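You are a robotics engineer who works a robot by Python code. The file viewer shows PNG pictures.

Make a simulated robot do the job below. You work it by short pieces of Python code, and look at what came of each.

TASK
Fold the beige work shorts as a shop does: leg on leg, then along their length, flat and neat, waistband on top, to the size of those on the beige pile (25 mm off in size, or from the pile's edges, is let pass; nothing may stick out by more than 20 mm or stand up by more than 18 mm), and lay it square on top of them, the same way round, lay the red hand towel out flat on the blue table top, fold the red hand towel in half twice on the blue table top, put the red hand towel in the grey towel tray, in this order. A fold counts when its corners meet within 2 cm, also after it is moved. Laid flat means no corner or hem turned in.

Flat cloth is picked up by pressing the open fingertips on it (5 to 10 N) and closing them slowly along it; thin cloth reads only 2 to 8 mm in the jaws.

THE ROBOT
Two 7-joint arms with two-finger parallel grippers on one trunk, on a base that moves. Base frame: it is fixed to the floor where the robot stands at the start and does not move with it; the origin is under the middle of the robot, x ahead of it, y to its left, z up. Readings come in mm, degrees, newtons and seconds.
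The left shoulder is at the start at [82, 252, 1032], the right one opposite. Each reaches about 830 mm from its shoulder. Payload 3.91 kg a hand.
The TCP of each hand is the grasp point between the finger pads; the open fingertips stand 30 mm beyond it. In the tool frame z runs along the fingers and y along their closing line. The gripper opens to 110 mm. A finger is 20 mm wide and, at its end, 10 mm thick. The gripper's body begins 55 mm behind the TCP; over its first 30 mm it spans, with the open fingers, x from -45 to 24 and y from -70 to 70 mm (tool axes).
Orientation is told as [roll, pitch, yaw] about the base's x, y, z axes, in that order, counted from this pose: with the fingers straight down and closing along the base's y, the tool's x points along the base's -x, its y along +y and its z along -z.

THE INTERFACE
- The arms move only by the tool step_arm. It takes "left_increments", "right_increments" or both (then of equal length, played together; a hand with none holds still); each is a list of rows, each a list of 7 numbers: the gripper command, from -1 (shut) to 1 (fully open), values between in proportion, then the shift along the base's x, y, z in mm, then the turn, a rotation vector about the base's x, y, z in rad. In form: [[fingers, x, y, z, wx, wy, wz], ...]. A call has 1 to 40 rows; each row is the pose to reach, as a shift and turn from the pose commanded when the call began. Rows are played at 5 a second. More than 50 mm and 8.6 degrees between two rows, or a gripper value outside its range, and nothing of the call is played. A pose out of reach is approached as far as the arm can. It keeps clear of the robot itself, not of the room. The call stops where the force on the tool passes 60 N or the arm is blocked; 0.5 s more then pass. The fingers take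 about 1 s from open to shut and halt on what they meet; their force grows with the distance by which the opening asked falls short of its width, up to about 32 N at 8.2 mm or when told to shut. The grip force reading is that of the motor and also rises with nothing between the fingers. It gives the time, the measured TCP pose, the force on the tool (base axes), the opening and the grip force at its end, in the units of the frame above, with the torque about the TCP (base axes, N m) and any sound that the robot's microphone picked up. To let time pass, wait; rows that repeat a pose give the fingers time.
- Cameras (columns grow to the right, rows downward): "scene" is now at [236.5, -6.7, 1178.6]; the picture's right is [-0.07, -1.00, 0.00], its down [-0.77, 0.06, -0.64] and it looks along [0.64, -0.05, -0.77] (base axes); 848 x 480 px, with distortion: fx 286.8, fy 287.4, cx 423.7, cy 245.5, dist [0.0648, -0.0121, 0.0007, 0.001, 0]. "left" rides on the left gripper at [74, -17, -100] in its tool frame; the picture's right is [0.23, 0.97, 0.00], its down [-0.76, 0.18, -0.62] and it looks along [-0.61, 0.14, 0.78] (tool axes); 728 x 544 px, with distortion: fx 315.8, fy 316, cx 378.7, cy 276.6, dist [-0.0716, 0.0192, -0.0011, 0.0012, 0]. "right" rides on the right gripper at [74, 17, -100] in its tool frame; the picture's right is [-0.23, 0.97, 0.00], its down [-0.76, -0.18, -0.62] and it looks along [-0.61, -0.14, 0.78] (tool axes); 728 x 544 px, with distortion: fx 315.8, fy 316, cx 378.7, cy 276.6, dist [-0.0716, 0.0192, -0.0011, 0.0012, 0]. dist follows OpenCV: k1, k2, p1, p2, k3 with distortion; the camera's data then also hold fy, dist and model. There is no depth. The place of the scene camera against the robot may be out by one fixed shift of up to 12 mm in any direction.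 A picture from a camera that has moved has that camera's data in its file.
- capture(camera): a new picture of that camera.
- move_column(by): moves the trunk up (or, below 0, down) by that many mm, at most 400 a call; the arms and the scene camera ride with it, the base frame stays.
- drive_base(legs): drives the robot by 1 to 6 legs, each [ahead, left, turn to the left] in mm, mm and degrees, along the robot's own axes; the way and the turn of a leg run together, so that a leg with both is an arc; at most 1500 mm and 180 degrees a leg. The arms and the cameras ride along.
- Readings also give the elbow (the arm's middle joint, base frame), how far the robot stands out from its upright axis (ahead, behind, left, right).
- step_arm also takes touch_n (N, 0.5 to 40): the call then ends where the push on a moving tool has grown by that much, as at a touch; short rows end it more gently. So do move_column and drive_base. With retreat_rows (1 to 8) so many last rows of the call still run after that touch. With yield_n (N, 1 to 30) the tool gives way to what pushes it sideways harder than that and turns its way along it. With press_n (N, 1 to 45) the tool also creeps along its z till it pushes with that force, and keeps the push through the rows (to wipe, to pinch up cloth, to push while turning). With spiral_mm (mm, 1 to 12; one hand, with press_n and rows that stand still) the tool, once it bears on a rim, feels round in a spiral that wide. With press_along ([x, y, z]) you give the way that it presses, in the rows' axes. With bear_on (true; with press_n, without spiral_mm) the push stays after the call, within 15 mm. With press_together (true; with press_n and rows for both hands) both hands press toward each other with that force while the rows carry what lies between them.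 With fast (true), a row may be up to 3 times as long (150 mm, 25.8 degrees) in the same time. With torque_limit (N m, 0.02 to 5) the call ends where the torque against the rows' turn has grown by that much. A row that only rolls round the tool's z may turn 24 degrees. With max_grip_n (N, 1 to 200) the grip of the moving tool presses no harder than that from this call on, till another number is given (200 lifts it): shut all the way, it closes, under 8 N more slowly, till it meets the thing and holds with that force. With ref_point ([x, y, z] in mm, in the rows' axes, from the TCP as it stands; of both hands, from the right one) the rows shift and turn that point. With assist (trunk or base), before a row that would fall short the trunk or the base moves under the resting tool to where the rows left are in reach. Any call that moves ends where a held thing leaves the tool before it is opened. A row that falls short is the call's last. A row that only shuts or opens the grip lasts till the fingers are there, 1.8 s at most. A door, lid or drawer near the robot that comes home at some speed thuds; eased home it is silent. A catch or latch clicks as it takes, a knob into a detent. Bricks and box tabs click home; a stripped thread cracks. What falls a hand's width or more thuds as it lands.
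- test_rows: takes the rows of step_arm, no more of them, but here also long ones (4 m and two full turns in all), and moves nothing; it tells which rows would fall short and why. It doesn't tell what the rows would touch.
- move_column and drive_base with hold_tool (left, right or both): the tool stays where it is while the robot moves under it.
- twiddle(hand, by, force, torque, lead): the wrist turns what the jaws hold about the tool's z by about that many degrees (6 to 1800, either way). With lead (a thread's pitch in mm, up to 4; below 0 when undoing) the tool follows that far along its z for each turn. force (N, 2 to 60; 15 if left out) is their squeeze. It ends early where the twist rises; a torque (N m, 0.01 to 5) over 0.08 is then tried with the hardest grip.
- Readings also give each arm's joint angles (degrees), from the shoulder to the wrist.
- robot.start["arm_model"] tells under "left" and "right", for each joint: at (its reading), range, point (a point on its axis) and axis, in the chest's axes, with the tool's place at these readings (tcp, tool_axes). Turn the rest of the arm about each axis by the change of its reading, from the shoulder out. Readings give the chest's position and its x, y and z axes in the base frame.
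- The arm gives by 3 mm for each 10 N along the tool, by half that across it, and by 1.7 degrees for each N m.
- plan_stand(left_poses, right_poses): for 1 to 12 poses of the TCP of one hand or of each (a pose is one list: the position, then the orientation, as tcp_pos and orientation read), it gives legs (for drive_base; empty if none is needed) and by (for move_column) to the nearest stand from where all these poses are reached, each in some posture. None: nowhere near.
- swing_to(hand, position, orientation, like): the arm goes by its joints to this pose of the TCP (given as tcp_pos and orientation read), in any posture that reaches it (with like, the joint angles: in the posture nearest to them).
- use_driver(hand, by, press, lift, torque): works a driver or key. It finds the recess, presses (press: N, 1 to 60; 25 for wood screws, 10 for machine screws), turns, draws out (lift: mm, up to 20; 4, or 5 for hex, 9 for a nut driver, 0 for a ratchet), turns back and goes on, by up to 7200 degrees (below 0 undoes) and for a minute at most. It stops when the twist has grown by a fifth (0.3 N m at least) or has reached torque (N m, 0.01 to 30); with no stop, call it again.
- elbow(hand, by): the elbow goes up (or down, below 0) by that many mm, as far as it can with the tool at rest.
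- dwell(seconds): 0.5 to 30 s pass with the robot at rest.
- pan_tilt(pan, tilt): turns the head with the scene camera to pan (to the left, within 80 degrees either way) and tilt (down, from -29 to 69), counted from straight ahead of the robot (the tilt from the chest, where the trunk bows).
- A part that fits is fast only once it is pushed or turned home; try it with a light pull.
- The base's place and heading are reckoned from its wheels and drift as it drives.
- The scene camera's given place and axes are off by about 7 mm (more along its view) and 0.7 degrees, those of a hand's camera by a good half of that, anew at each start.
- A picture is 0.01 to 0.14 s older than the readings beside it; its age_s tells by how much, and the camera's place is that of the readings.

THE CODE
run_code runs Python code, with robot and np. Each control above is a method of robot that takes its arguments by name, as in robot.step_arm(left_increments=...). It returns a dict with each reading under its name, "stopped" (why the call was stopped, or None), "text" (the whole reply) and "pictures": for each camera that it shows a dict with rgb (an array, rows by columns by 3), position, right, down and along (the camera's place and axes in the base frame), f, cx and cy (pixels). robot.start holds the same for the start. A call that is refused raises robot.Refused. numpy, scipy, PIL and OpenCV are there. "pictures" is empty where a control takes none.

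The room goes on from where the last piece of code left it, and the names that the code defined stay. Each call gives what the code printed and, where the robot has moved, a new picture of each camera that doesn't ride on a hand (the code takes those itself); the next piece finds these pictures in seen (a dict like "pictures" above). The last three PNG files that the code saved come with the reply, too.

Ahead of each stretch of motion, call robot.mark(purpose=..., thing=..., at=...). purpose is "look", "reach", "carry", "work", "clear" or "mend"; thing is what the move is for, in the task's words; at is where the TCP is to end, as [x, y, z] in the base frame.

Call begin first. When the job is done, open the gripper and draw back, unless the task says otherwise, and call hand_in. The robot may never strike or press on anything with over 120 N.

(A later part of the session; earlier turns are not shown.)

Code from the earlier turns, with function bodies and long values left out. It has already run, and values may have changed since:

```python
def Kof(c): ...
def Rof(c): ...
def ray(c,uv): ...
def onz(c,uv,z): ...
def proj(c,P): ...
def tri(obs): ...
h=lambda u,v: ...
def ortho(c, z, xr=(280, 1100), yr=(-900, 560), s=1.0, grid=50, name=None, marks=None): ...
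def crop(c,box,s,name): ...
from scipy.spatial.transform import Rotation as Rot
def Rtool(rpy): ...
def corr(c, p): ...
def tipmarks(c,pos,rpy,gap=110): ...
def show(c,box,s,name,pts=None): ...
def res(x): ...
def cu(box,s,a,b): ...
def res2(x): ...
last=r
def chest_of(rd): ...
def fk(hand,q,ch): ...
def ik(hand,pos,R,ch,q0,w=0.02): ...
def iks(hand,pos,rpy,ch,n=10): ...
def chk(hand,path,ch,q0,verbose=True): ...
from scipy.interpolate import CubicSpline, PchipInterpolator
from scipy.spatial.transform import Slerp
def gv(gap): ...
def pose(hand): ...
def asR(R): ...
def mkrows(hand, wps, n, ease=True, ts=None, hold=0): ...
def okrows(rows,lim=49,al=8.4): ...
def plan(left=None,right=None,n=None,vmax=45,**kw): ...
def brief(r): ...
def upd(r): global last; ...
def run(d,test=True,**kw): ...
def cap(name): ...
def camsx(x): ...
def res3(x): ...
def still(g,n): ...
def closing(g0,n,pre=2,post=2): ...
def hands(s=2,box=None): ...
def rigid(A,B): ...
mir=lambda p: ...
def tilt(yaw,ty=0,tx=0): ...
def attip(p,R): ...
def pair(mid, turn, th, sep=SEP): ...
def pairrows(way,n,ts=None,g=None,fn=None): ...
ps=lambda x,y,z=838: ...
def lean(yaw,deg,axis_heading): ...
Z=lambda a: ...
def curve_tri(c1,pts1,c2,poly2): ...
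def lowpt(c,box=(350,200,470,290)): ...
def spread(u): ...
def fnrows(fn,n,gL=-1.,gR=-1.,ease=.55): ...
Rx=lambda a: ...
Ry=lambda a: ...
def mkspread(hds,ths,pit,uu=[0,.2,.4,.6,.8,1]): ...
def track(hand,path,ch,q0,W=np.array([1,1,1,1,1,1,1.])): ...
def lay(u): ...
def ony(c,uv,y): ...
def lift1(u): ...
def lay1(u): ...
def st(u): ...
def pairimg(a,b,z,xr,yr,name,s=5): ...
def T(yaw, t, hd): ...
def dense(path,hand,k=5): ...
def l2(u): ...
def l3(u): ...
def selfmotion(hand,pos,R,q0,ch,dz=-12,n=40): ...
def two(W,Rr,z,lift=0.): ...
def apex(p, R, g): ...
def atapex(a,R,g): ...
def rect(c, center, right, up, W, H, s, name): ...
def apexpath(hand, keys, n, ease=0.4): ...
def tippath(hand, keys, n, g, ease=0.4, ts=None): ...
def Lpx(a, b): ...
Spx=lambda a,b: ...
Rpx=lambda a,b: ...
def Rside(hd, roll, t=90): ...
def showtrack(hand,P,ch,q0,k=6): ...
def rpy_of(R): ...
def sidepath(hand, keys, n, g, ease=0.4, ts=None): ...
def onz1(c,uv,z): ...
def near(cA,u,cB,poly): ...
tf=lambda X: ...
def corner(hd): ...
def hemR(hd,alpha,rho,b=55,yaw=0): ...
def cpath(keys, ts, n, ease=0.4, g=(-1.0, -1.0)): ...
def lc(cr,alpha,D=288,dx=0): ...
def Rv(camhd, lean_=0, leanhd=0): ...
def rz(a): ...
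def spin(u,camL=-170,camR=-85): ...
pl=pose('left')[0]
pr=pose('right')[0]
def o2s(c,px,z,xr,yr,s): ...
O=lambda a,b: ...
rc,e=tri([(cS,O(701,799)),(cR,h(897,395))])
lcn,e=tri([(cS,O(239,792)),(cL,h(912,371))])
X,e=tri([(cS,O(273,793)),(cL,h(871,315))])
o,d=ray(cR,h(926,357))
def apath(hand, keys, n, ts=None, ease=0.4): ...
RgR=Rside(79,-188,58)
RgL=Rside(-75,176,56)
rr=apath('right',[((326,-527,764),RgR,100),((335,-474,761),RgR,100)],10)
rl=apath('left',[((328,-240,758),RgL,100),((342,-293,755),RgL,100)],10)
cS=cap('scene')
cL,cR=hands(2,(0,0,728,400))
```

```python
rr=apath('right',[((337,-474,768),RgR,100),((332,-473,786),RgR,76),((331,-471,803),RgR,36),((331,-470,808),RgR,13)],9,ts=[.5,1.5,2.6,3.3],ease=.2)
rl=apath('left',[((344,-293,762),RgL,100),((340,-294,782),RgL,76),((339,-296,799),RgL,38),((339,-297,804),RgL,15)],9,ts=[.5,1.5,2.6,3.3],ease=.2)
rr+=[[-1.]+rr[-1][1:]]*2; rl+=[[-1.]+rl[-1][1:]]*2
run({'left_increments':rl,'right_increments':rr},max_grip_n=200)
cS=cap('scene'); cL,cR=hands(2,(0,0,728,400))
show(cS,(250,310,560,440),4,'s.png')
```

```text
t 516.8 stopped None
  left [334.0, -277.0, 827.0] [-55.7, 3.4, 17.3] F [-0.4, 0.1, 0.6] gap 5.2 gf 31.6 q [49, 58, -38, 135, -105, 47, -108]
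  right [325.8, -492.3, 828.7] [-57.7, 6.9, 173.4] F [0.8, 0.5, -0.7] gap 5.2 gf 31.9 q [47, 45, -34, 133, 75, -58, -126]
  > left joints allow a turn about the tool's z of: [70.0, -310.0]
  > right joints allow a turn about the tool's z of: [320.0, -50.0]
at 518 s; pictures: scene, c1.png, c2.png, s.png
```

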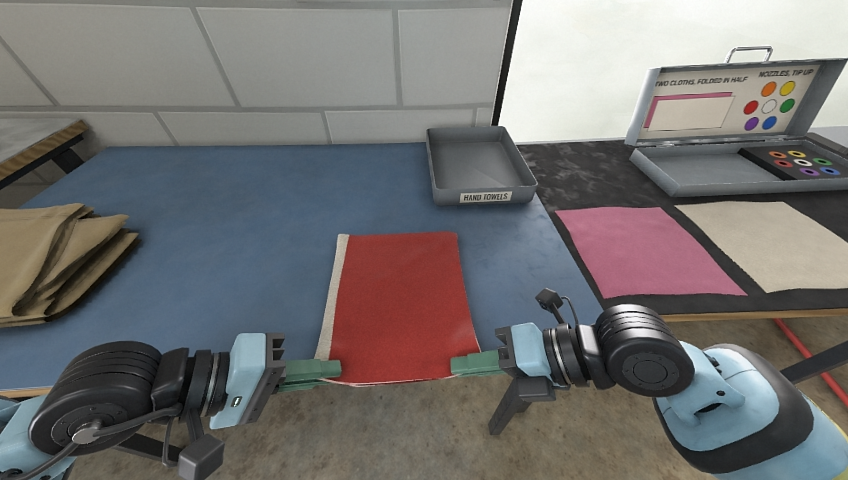

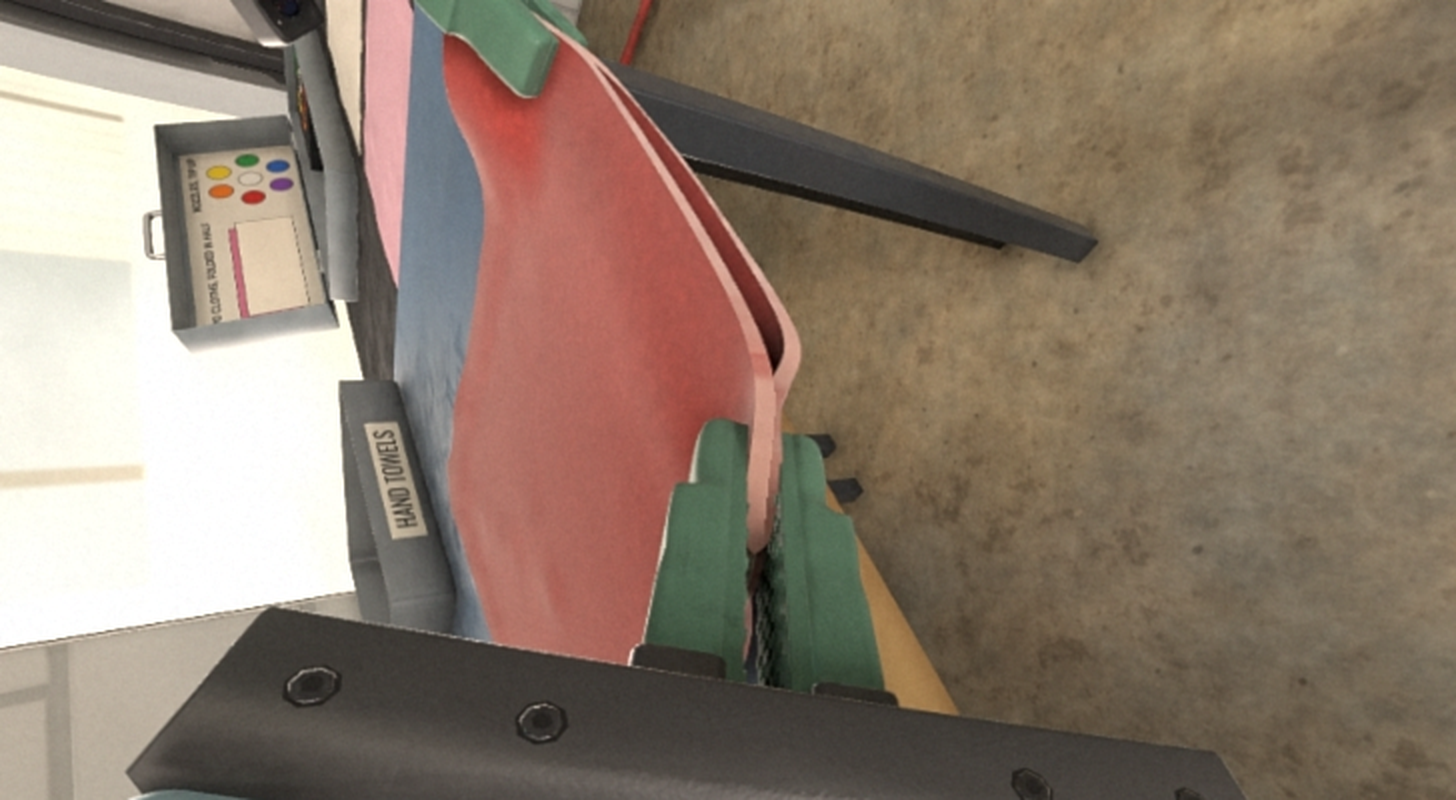

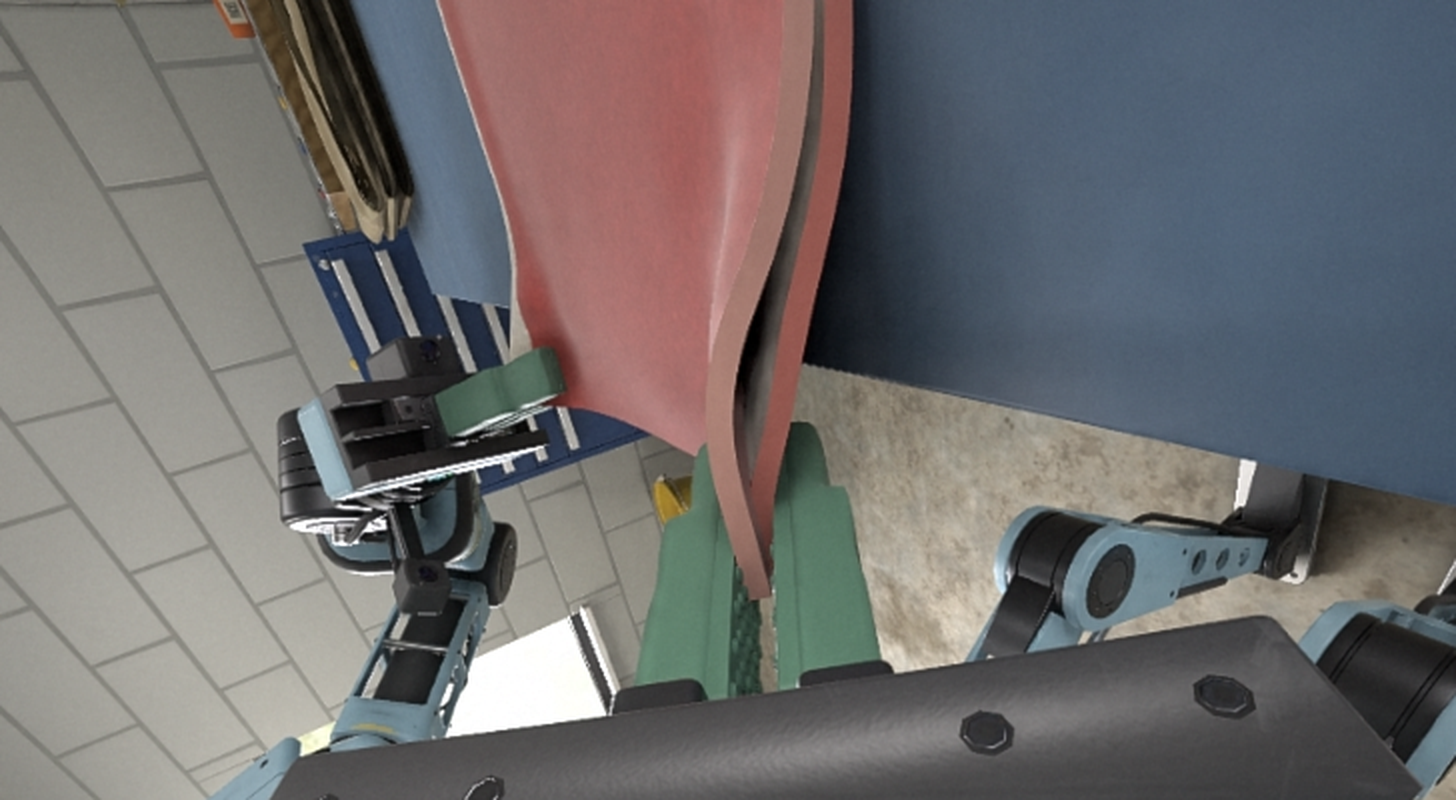

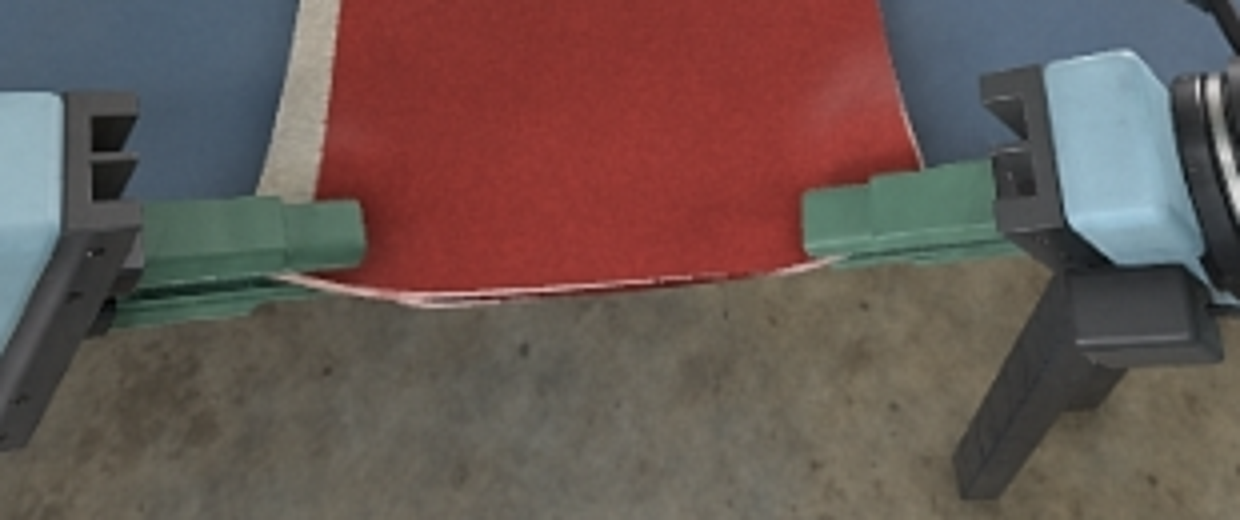

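```python
def ontool(c,uv,hd_,axis,val):
    p,R=pose(hd_); o,d=ray(c,uv); o=R.T@(o-p); d=R.T@d; return (o+d*(val-o[axis])/d[axis]).round(1)
print(ontool(cR,h(760,597),'right',0,10),ontool(cL,h(757,551),'left',0,10))
CT={'right':np.array([-7,0,-11.]),'left':np.array([9,0,-8.])}
print(corner('left').round(),corner('right').round())
K=[((371,-269,893),Rside(-82,122,66),(364,-502,895),Rside(83,-130,72)),
   ((436,-269,938),Rside(-89,92,73),(430,-505,940),Rside(87,-96,80)),
   ((506,-270,943),Rside(-95,62,73),(500,-506,945),Rside(92,-63,80)),
   ((576,-272,905),Rside(-100,30,67),(570,-506,905),Rside(96,-30,70))]
d,P,D=cpath(K,[1.35,2.3,3.25,4.3],26,ease=.3)
print(D.round(),okrows(d['left_increments'],49),okrows(d['right_increments'],49),np.degrees(np.linalg.norm(d['right_increments'][-1][4:])))
robot.mark(purpose='work',thing='red hand towel',at=[606.,-496.,846.])
run(d)
cS=cap('scene'); cL,cR=hands(2,(0,0,728,400))
ortho(cS,809,(320,720),(-620,-150),2,50,'s.png');
```

```text
[ 10.    0.8 -23.4] [ 10.  -2. -17.]
[ 324. -273.  832.] [ 317. -501.  834.]
[228. 229. 230. 230. 231. 232. 232. 233. 233. 234. 234. 235. 236. 236. 236. 236. 236. 236. 236. 236. 236. 235. 235. 235. 234. 234.] True True 151.05722895764094
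t 523.6 stopped None
  left [567.2, -276.2, 897.2] [63.7, 27.5, 157.3] F [-0.5, -0.9, -0.2] gap 5.2 gf 32.0 q [93, 29, -49, 62, -60, 82, -17]
  right [562.5, -497.1, 898.3] [66.9, -27.6, 17.1] F [1.1, 1.2, -0.8] gap 5.0 gf 31.5 q [88, 22, -40, 64, 112, -80, -12]
  > left joints allow a turn about the tool's z of: [160.0, -200.0]
  > right joints allow a turn about the tool's z of: [200.0, -160.0]
at 524 s; pictures: scene, c1.png, c2.png, s.png
```

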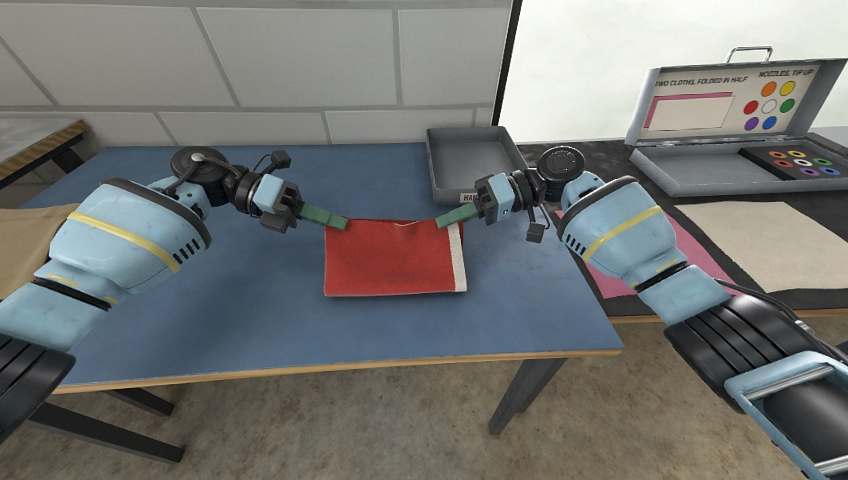

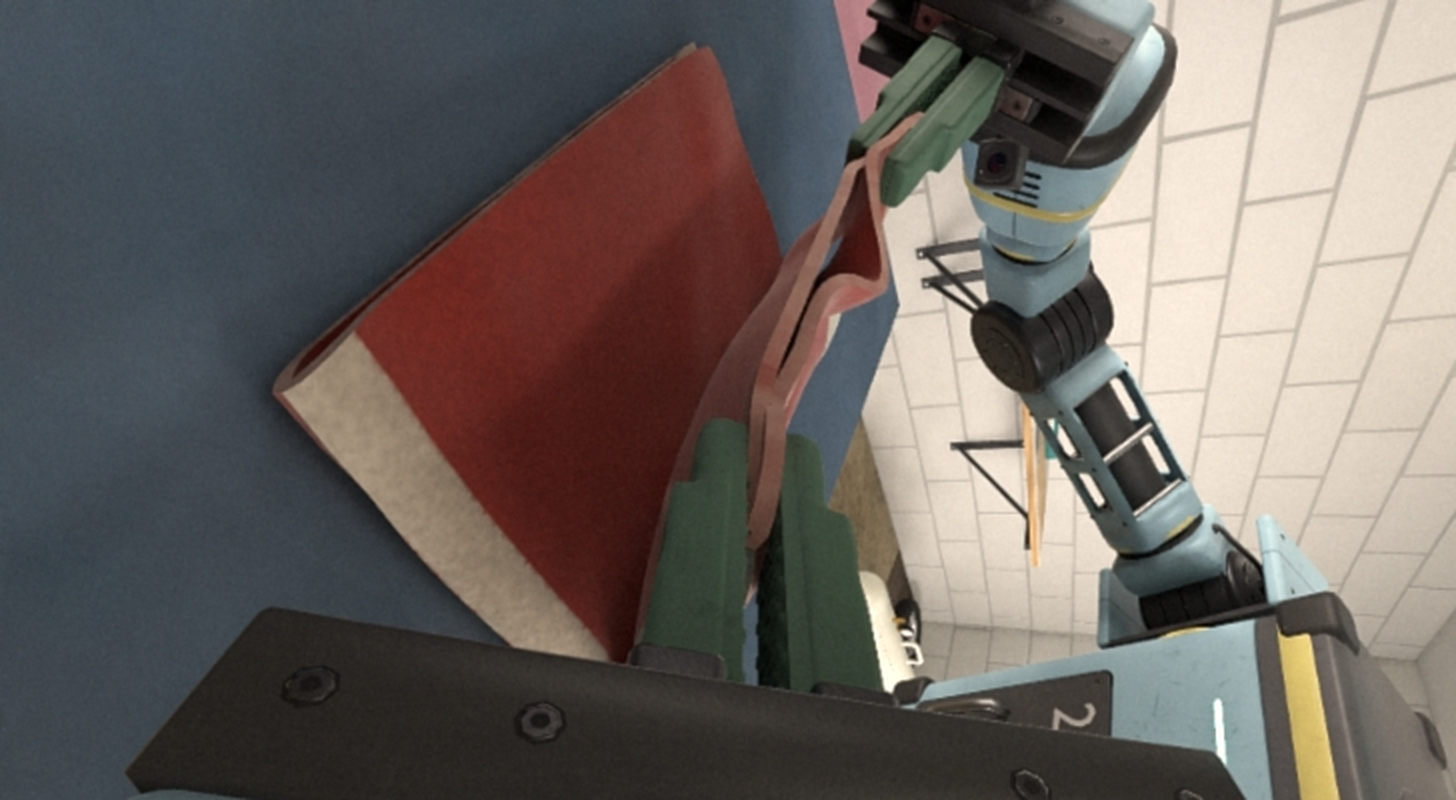

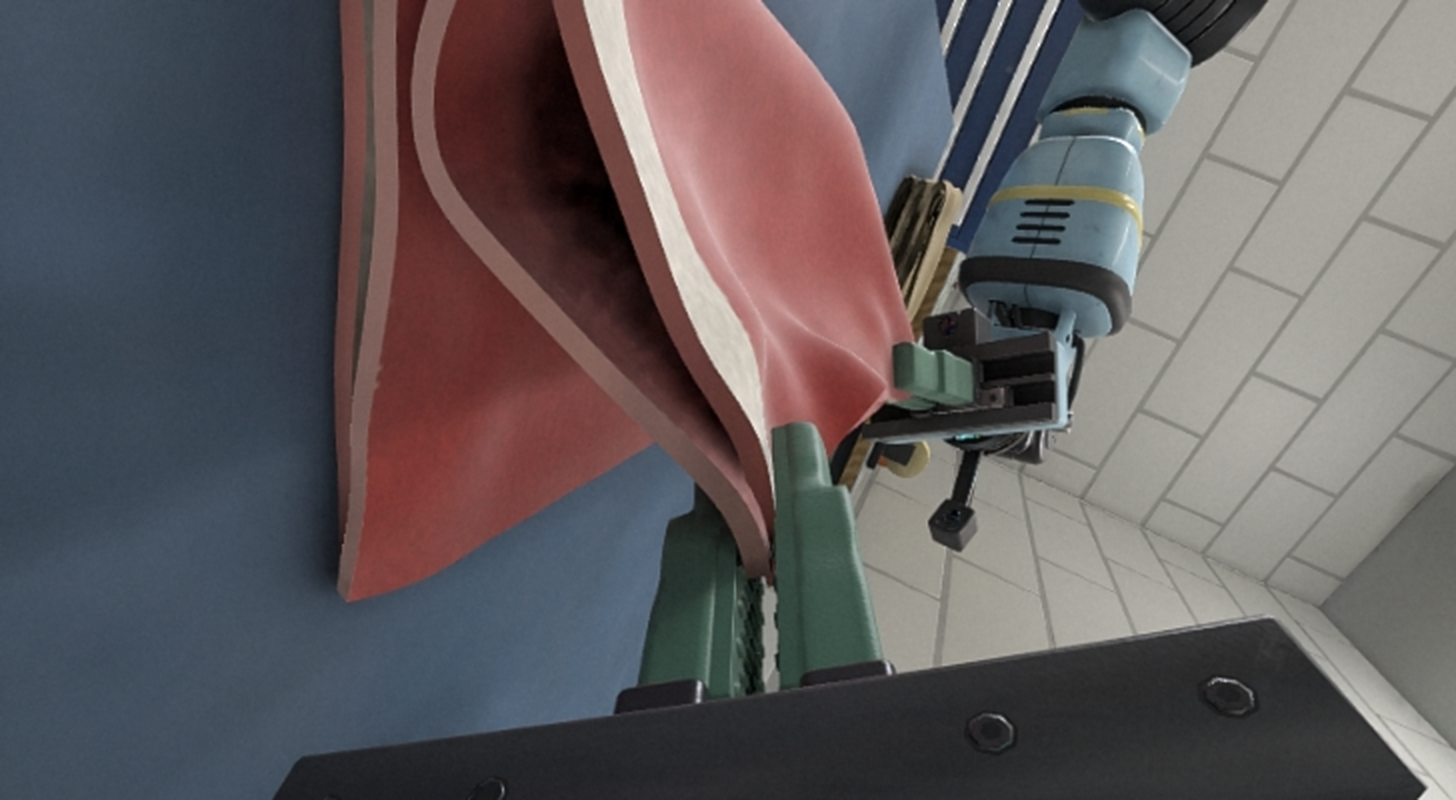

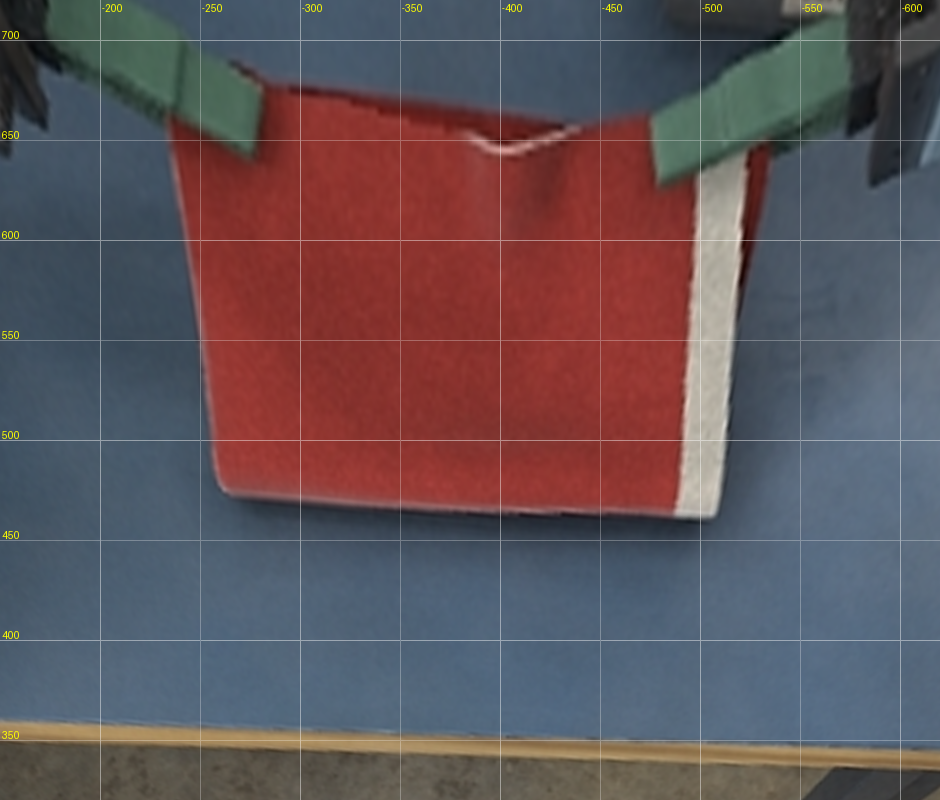

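```python
for z in(807,811,815): print(z,'R',onz1(cR,h(349,600),z).round(1),'L loop',onz1(cL,h(277,390),z).round(1),'L sees pair',onz1(cL,h(710,47),z).round(1),onz1(cL,h(694,43),z-4).round(1))
print(tri([(cR,h(349,600)),(cL,h(710,47))]))
print('R corner in tool',[ontool(cR,h(762,578),'right',0,v) for v in(10,0,-7)])
p,R=pose('right'); o,d=ray(cL,h(921,118)); 
for t in range(270,330,10): print(t,(R.T@(o+d*t-p)).round())
show(cL,(400,20,510,130),9,'l.png'); show(cR,(330,200,430,320),9,'r.png')
```

```text
807 R [ 621.7 -507.8  807. ] L loop [ 620.7 -269.1  807. ] L sees pair [ 613.1 -508.7  807. ] [ 617.2 -503.9  803. ]
811 R [ 617.  -511.5  811. ] L loop [ 621.6 -267.4  811. ] L sees pair [ 614.1 -500.7  811. ] [ 618.1 -496.2  807. ]
815 R [ 612.3 -515.1  815. ] L loop [ 622.4 -265.8  815. ] L sees pair [ 615.2 -492.6  815. ] [ 619.  -488.5  811. ]
(array([ 615.4, -509.8,  808.7]), [3.1, 3.1])
R corner in tool [array([ 10. ,   1.3, -20.4]), array([ 0. , -0.9, -8.6]), array([-7. , -2.5, -0.3])]
270 [-23.   2.  33.]
280 [-17.  -0.  25.]
290 [-11.  -3.  17.]
300 [-5. -6. 10.]
310 [ 1. -8.  2.]
320 [  6. -11.  -6.]
at 524 s; pictures: l.png, r.png
```

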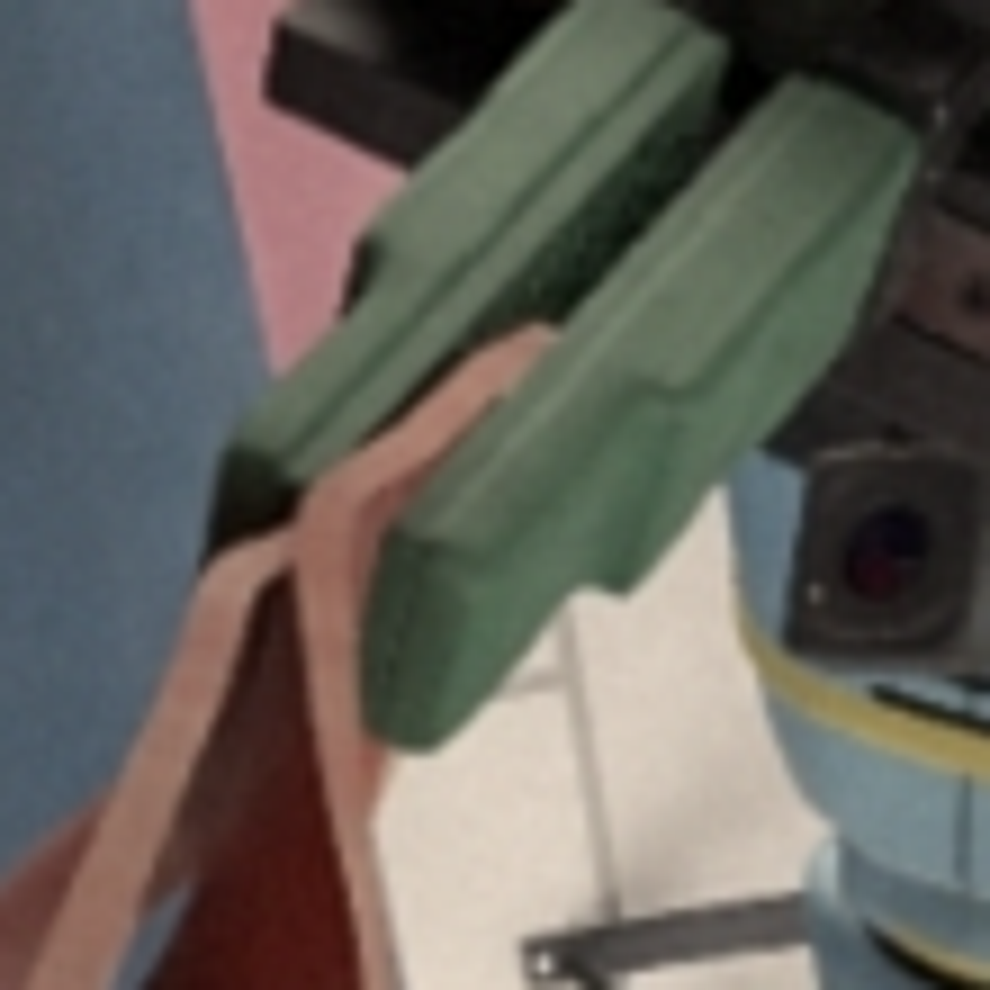

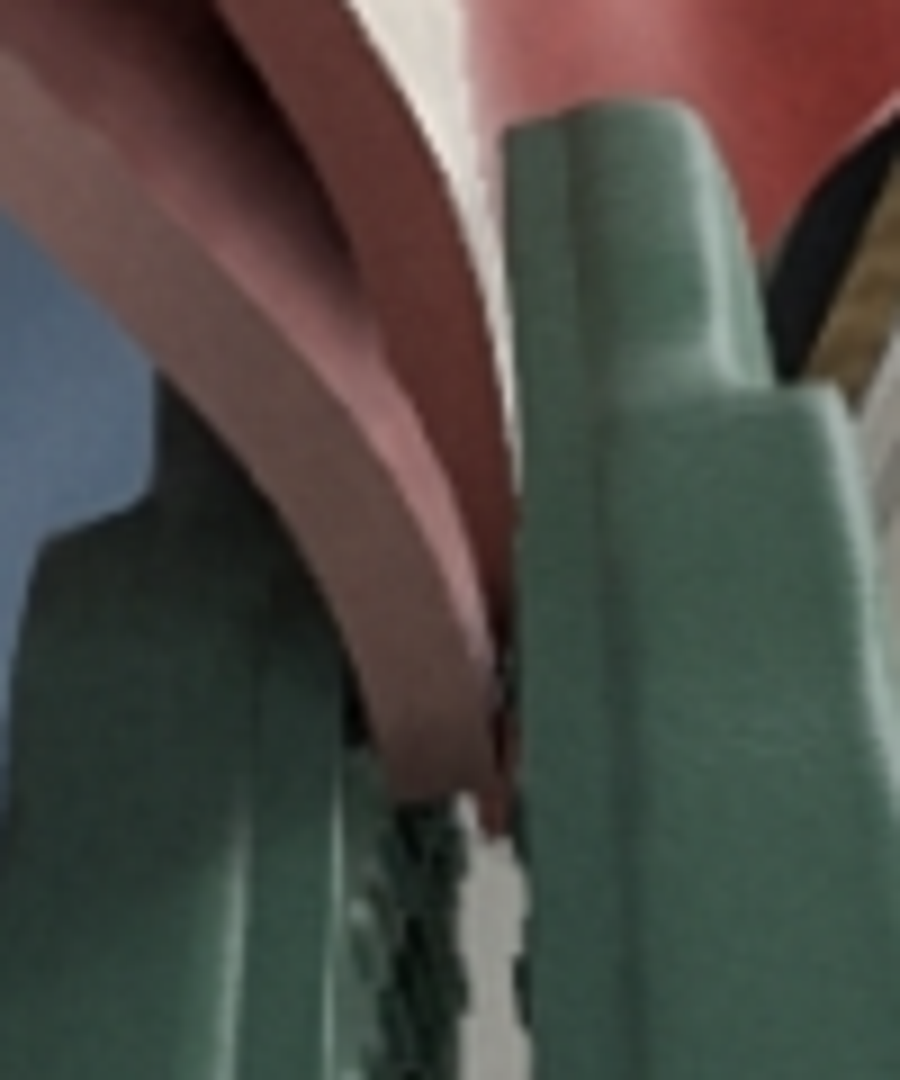

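```python
CT={'right':np.array([-10,0,1.]),'left':np.array([8,0,-12.])}
print(corner('left').round(),corner('right').round())
K=[((603,-276,880),Rside(-102,14,62),(598,-501,873),Rside(97,-14,64)),
   ((619,-278,855),Rside(-103,0,58),(615,-502,845),Rside(98,0,58))]
d,P,D=cpath(K,[1,2],8,ease=.5)
print(D.round(),okrows(d['left_increments'],49),okrows(d['right_increments'],49))
run(d)
cS=cap('scene'); cL,cR=hands(2,(0,0,728,400))
ortho(cS,815,(400,720),(-620,-150),2.5,50,'s.png');
```

```text
[ 576. -268.  906.] [ 571. -494.  903.]
[226. 226. 225. 225. 225. 224. 224. 224.] True True
t 526.2 stopped None
  left [609.0, -287.8, 849.0] [58.1, -0.3, 166.9] F [-0.7, -3.2, 0.1] gap 5.2 gf 31.9 q [102, 16, -58, 32, -64, 89, -2]
  right [605.6, -502.9, 845.9] [58.3, 0.0, 7.7] F [0.9, 3.4, -0.2] gap 5.0 gf 31.8 q [98, 14, -48, 39, 106, -85, 5]
  > left joints allow a turn about the tool's z of: [170.0, -180.0]
  > right joints allow a turn about the tool's z of: [170.0, -170.0]
at 526 s; pictures: scene, c1.png, c2.png, s.png
```

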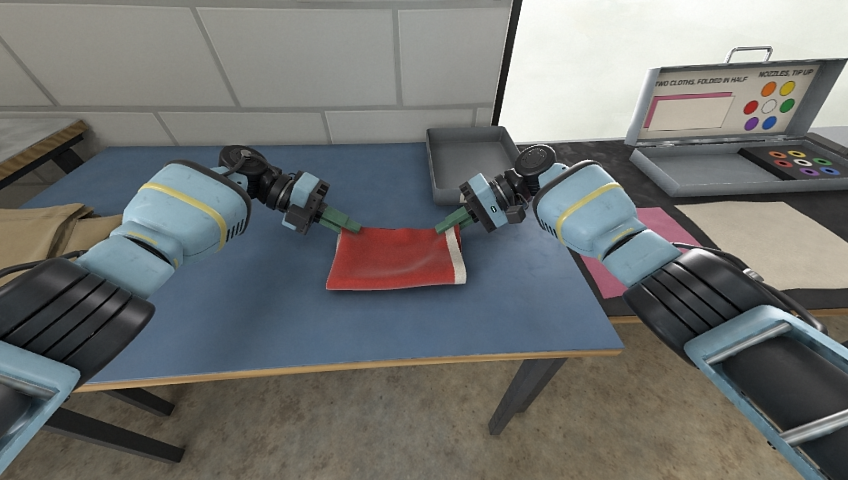

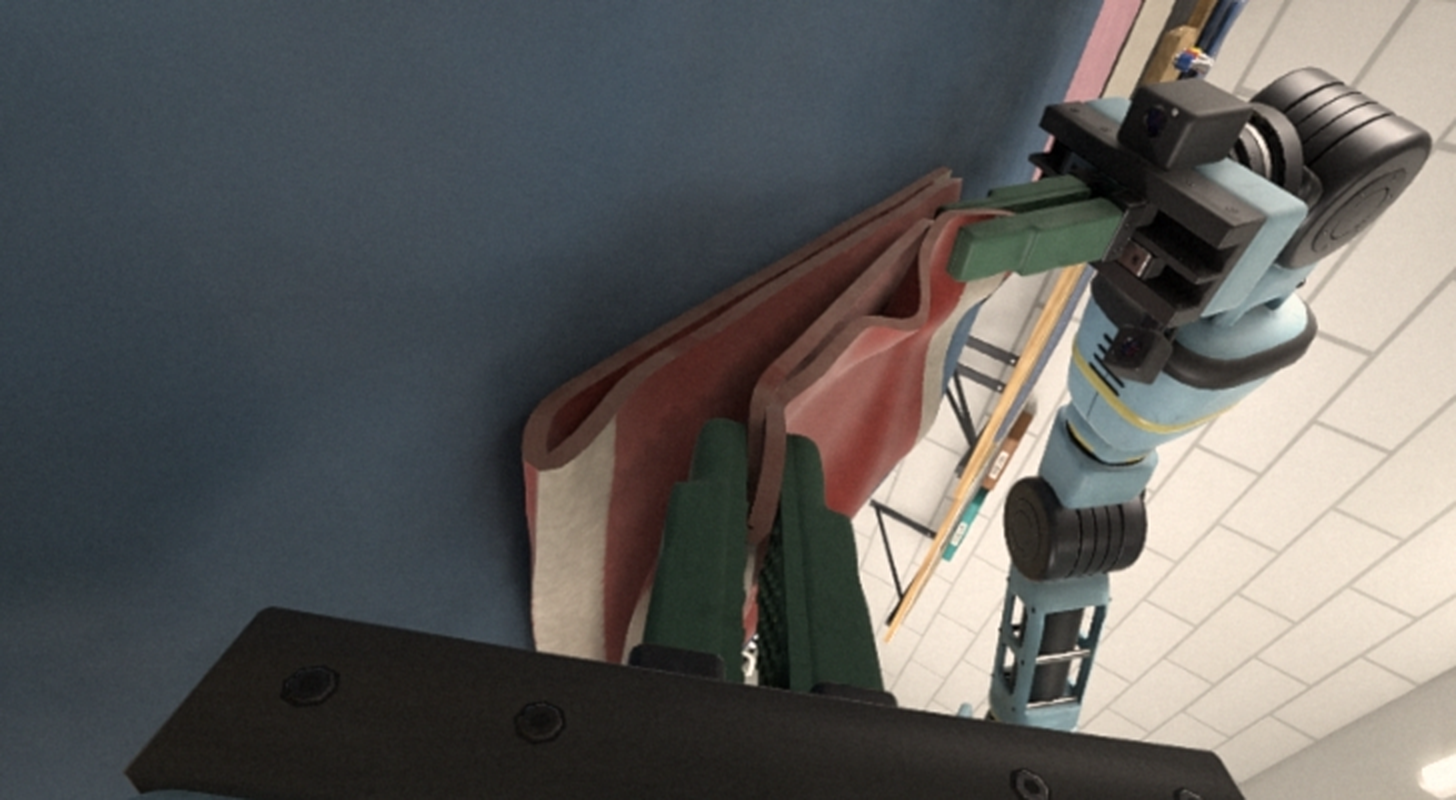

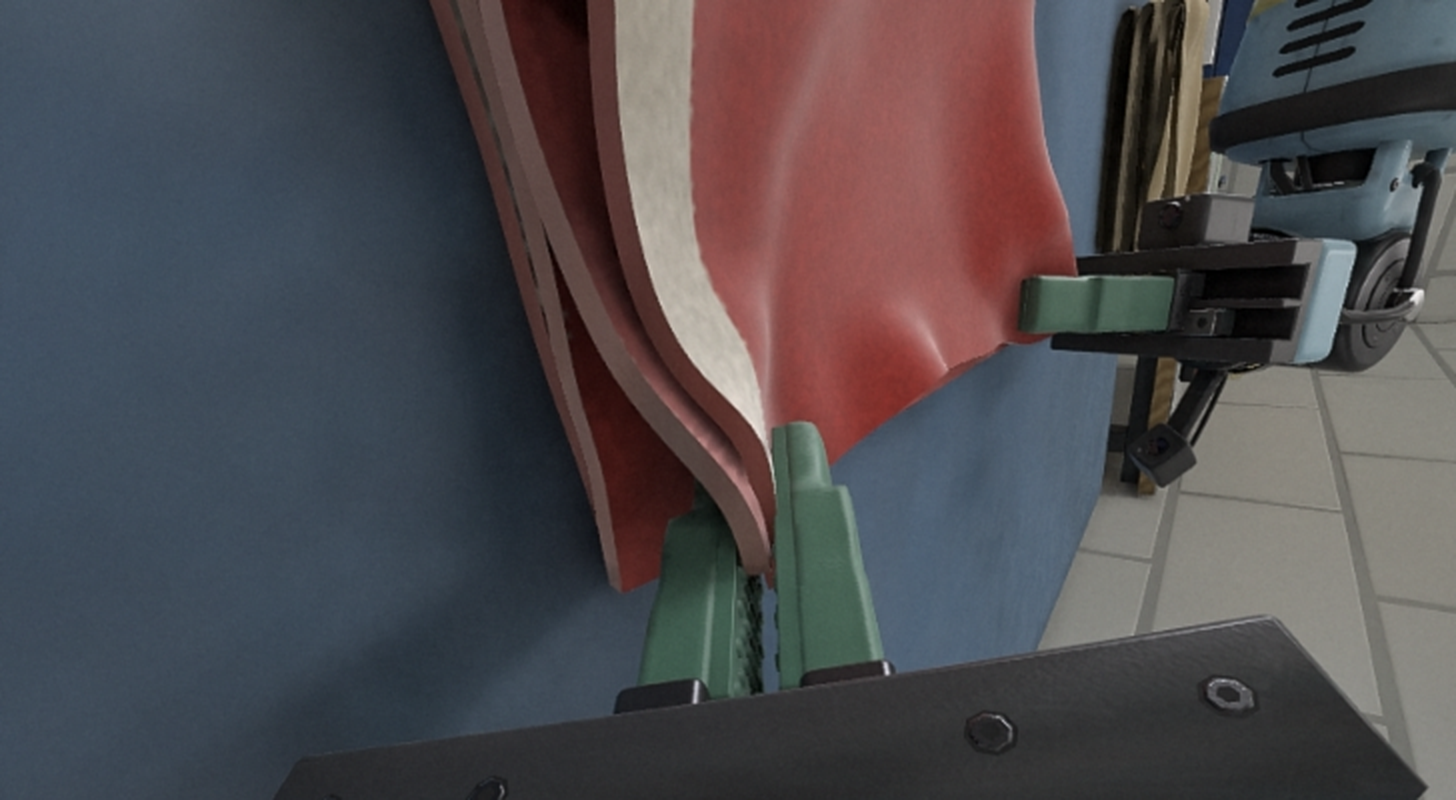

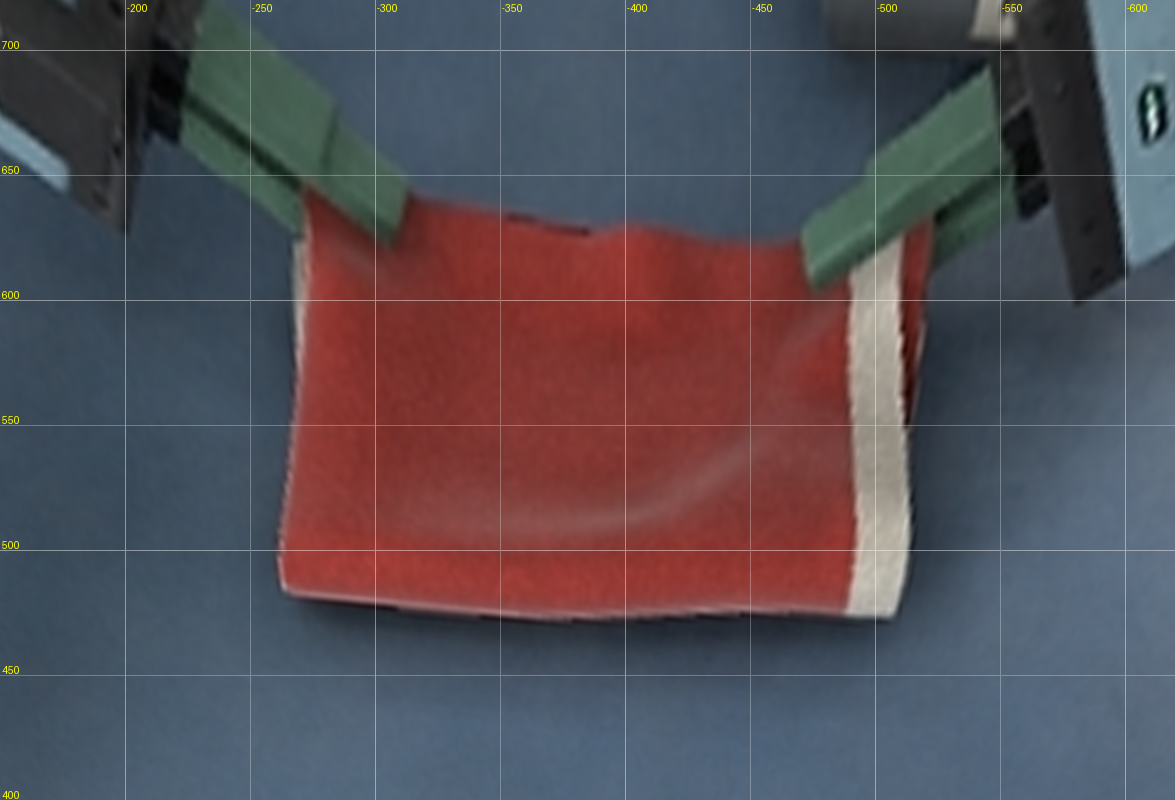

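```python
pl,Rl=pose('left'); pr,Rr=pose('right')
bl=-Rl[:,2]*[1,1,0]; bl/=np.linalg.norm(bl); br=-Rr[:,2]*[1,1,0]; br/=np.linalg.norm(br)
bl=np.array([0.08,1,0]); br=np.array([0.06,-1,0])
gl,gr=gv(25),gv(18)
rl=[[gv(14),0,-2,1,0,0,0],[gl,0,-3,4,0,0,0],[gl,0,-3,4,0,0,0]]; rr=[[gv(14),0,1,1,0,0,0],[gr,0,2,3,0,0,0],[gr,0,2,3,0,0,0]]
for s,dz in[(5,0),(14,0),(27,0),(42,2),(54,10),(62,22),(65,32)]:
    rl.append([gl]+list(map(float,bl*s+[0,-3,4+dz]))+[0,0,0]); rr.append([gr]+list(map(float,br*s+[0,2,3+dz]))+[0,0,0])
robot.mark(purpose='clear',thing='red hand towel',at=list(map(float,pr+br*65+[0,0,35])))
run({'left_increments':rl,'right_increments':rr})
cS=cap('scene'); cL,cR=hands(2,(0,0,728,400))
ortho(cS,815,(400,720),(-620,-150),2.5,50,'s.png');
```

```text
t 528.7 stopped None
  left [614.2, -223.6, 885.1] [58.1, -0.3, 166.9] F [-0.8, 0.2, 0.5] gap 24.8 gf 0.0 q [106, 20, -57, 28, -63, 97, -4]
  right [609.5, -567.9, 880.4] [58.3, -0.4, 7.8] F [1.2, 0.1, -0.7] gap 17.6 gf 0.0 q [102, 20, -49, 37, 110, -91, 3]
  > left joints allow a turn about the tool's z of: [170.0, -180.0]
  > right joints allow a turn about the tool's z of: [170.0, -170.0]
at 529 s; pictures: scene, c1.png, c2.png, s.png
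```

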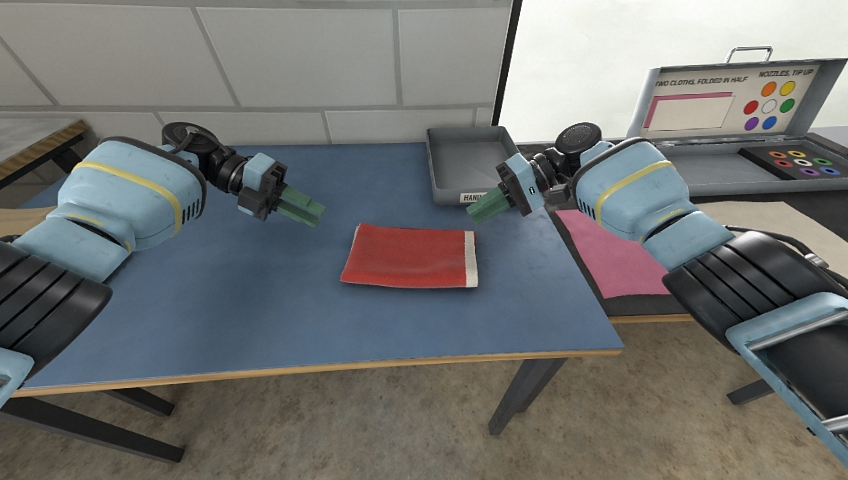

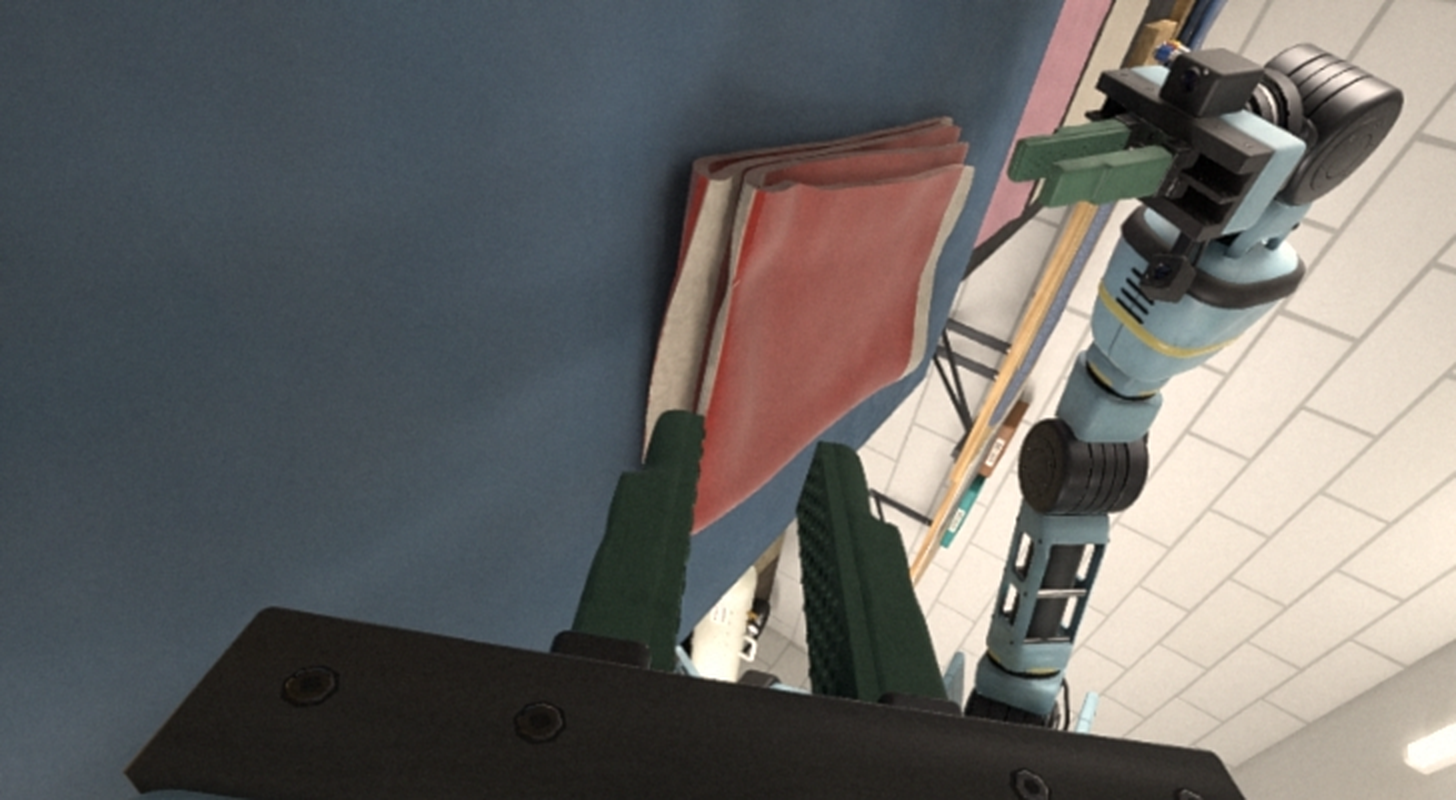

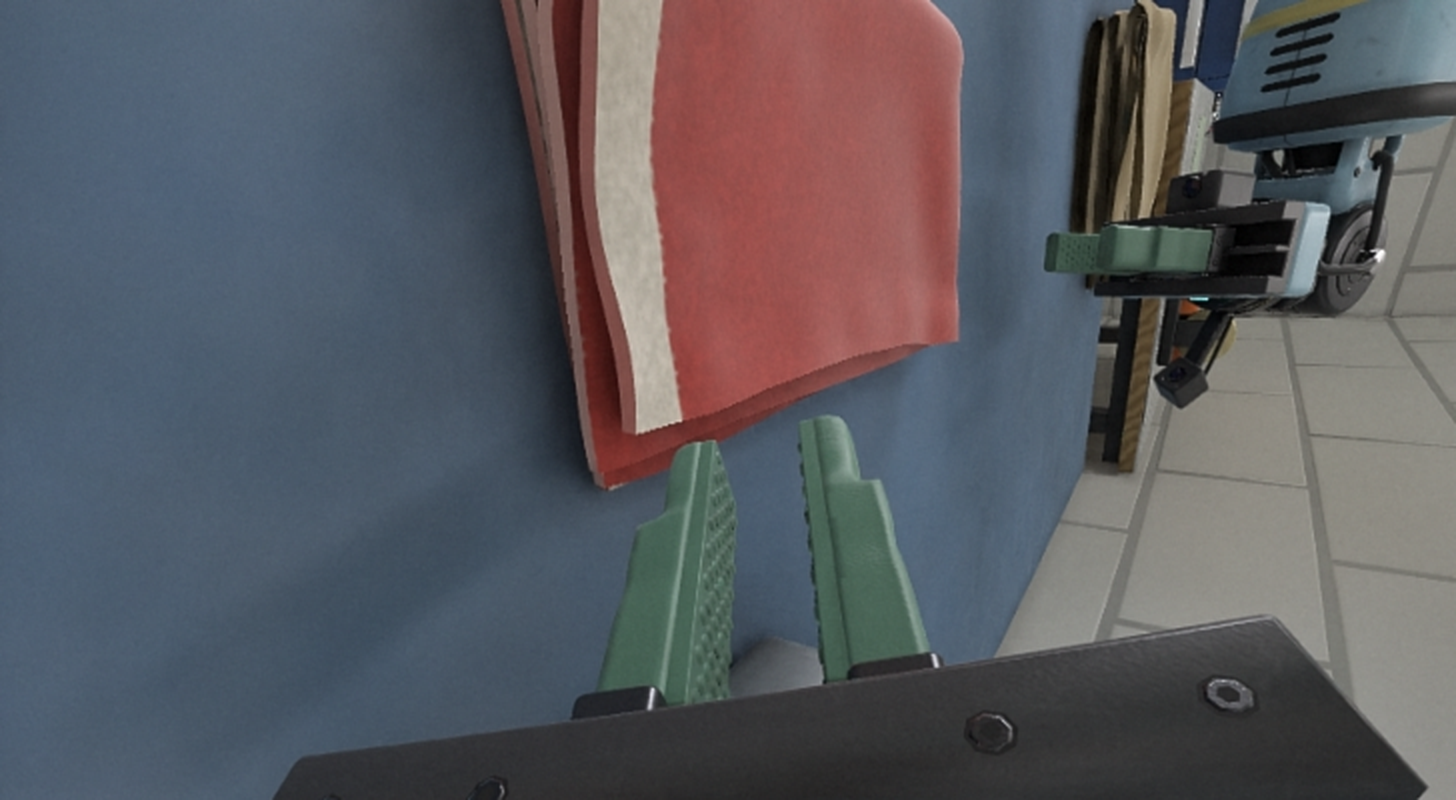

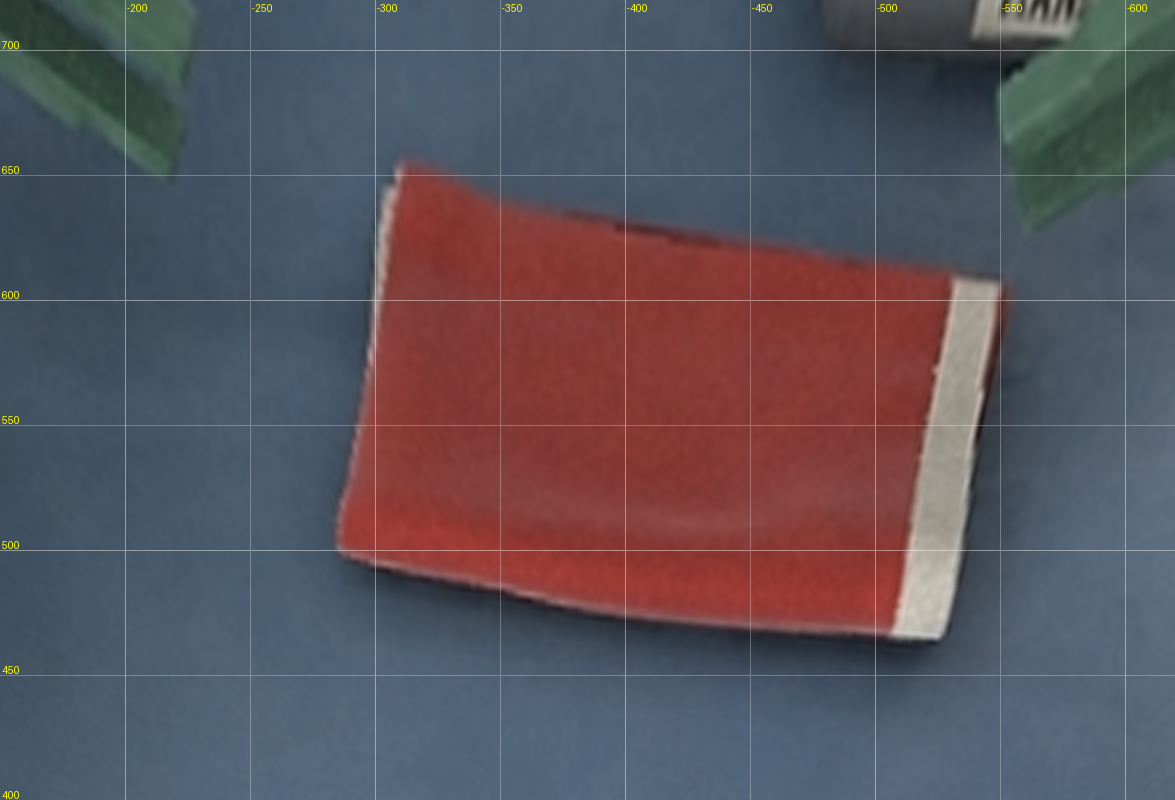

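```python
show(cL,(440,45,500,100),16,'l.png'); show(cR,(280,190,360,260),12,'r.png'); show(cS,(450,218,490,248),24,'s.png')
```

```text
at 529 s; pictures: l.png, r.png, s.png
```

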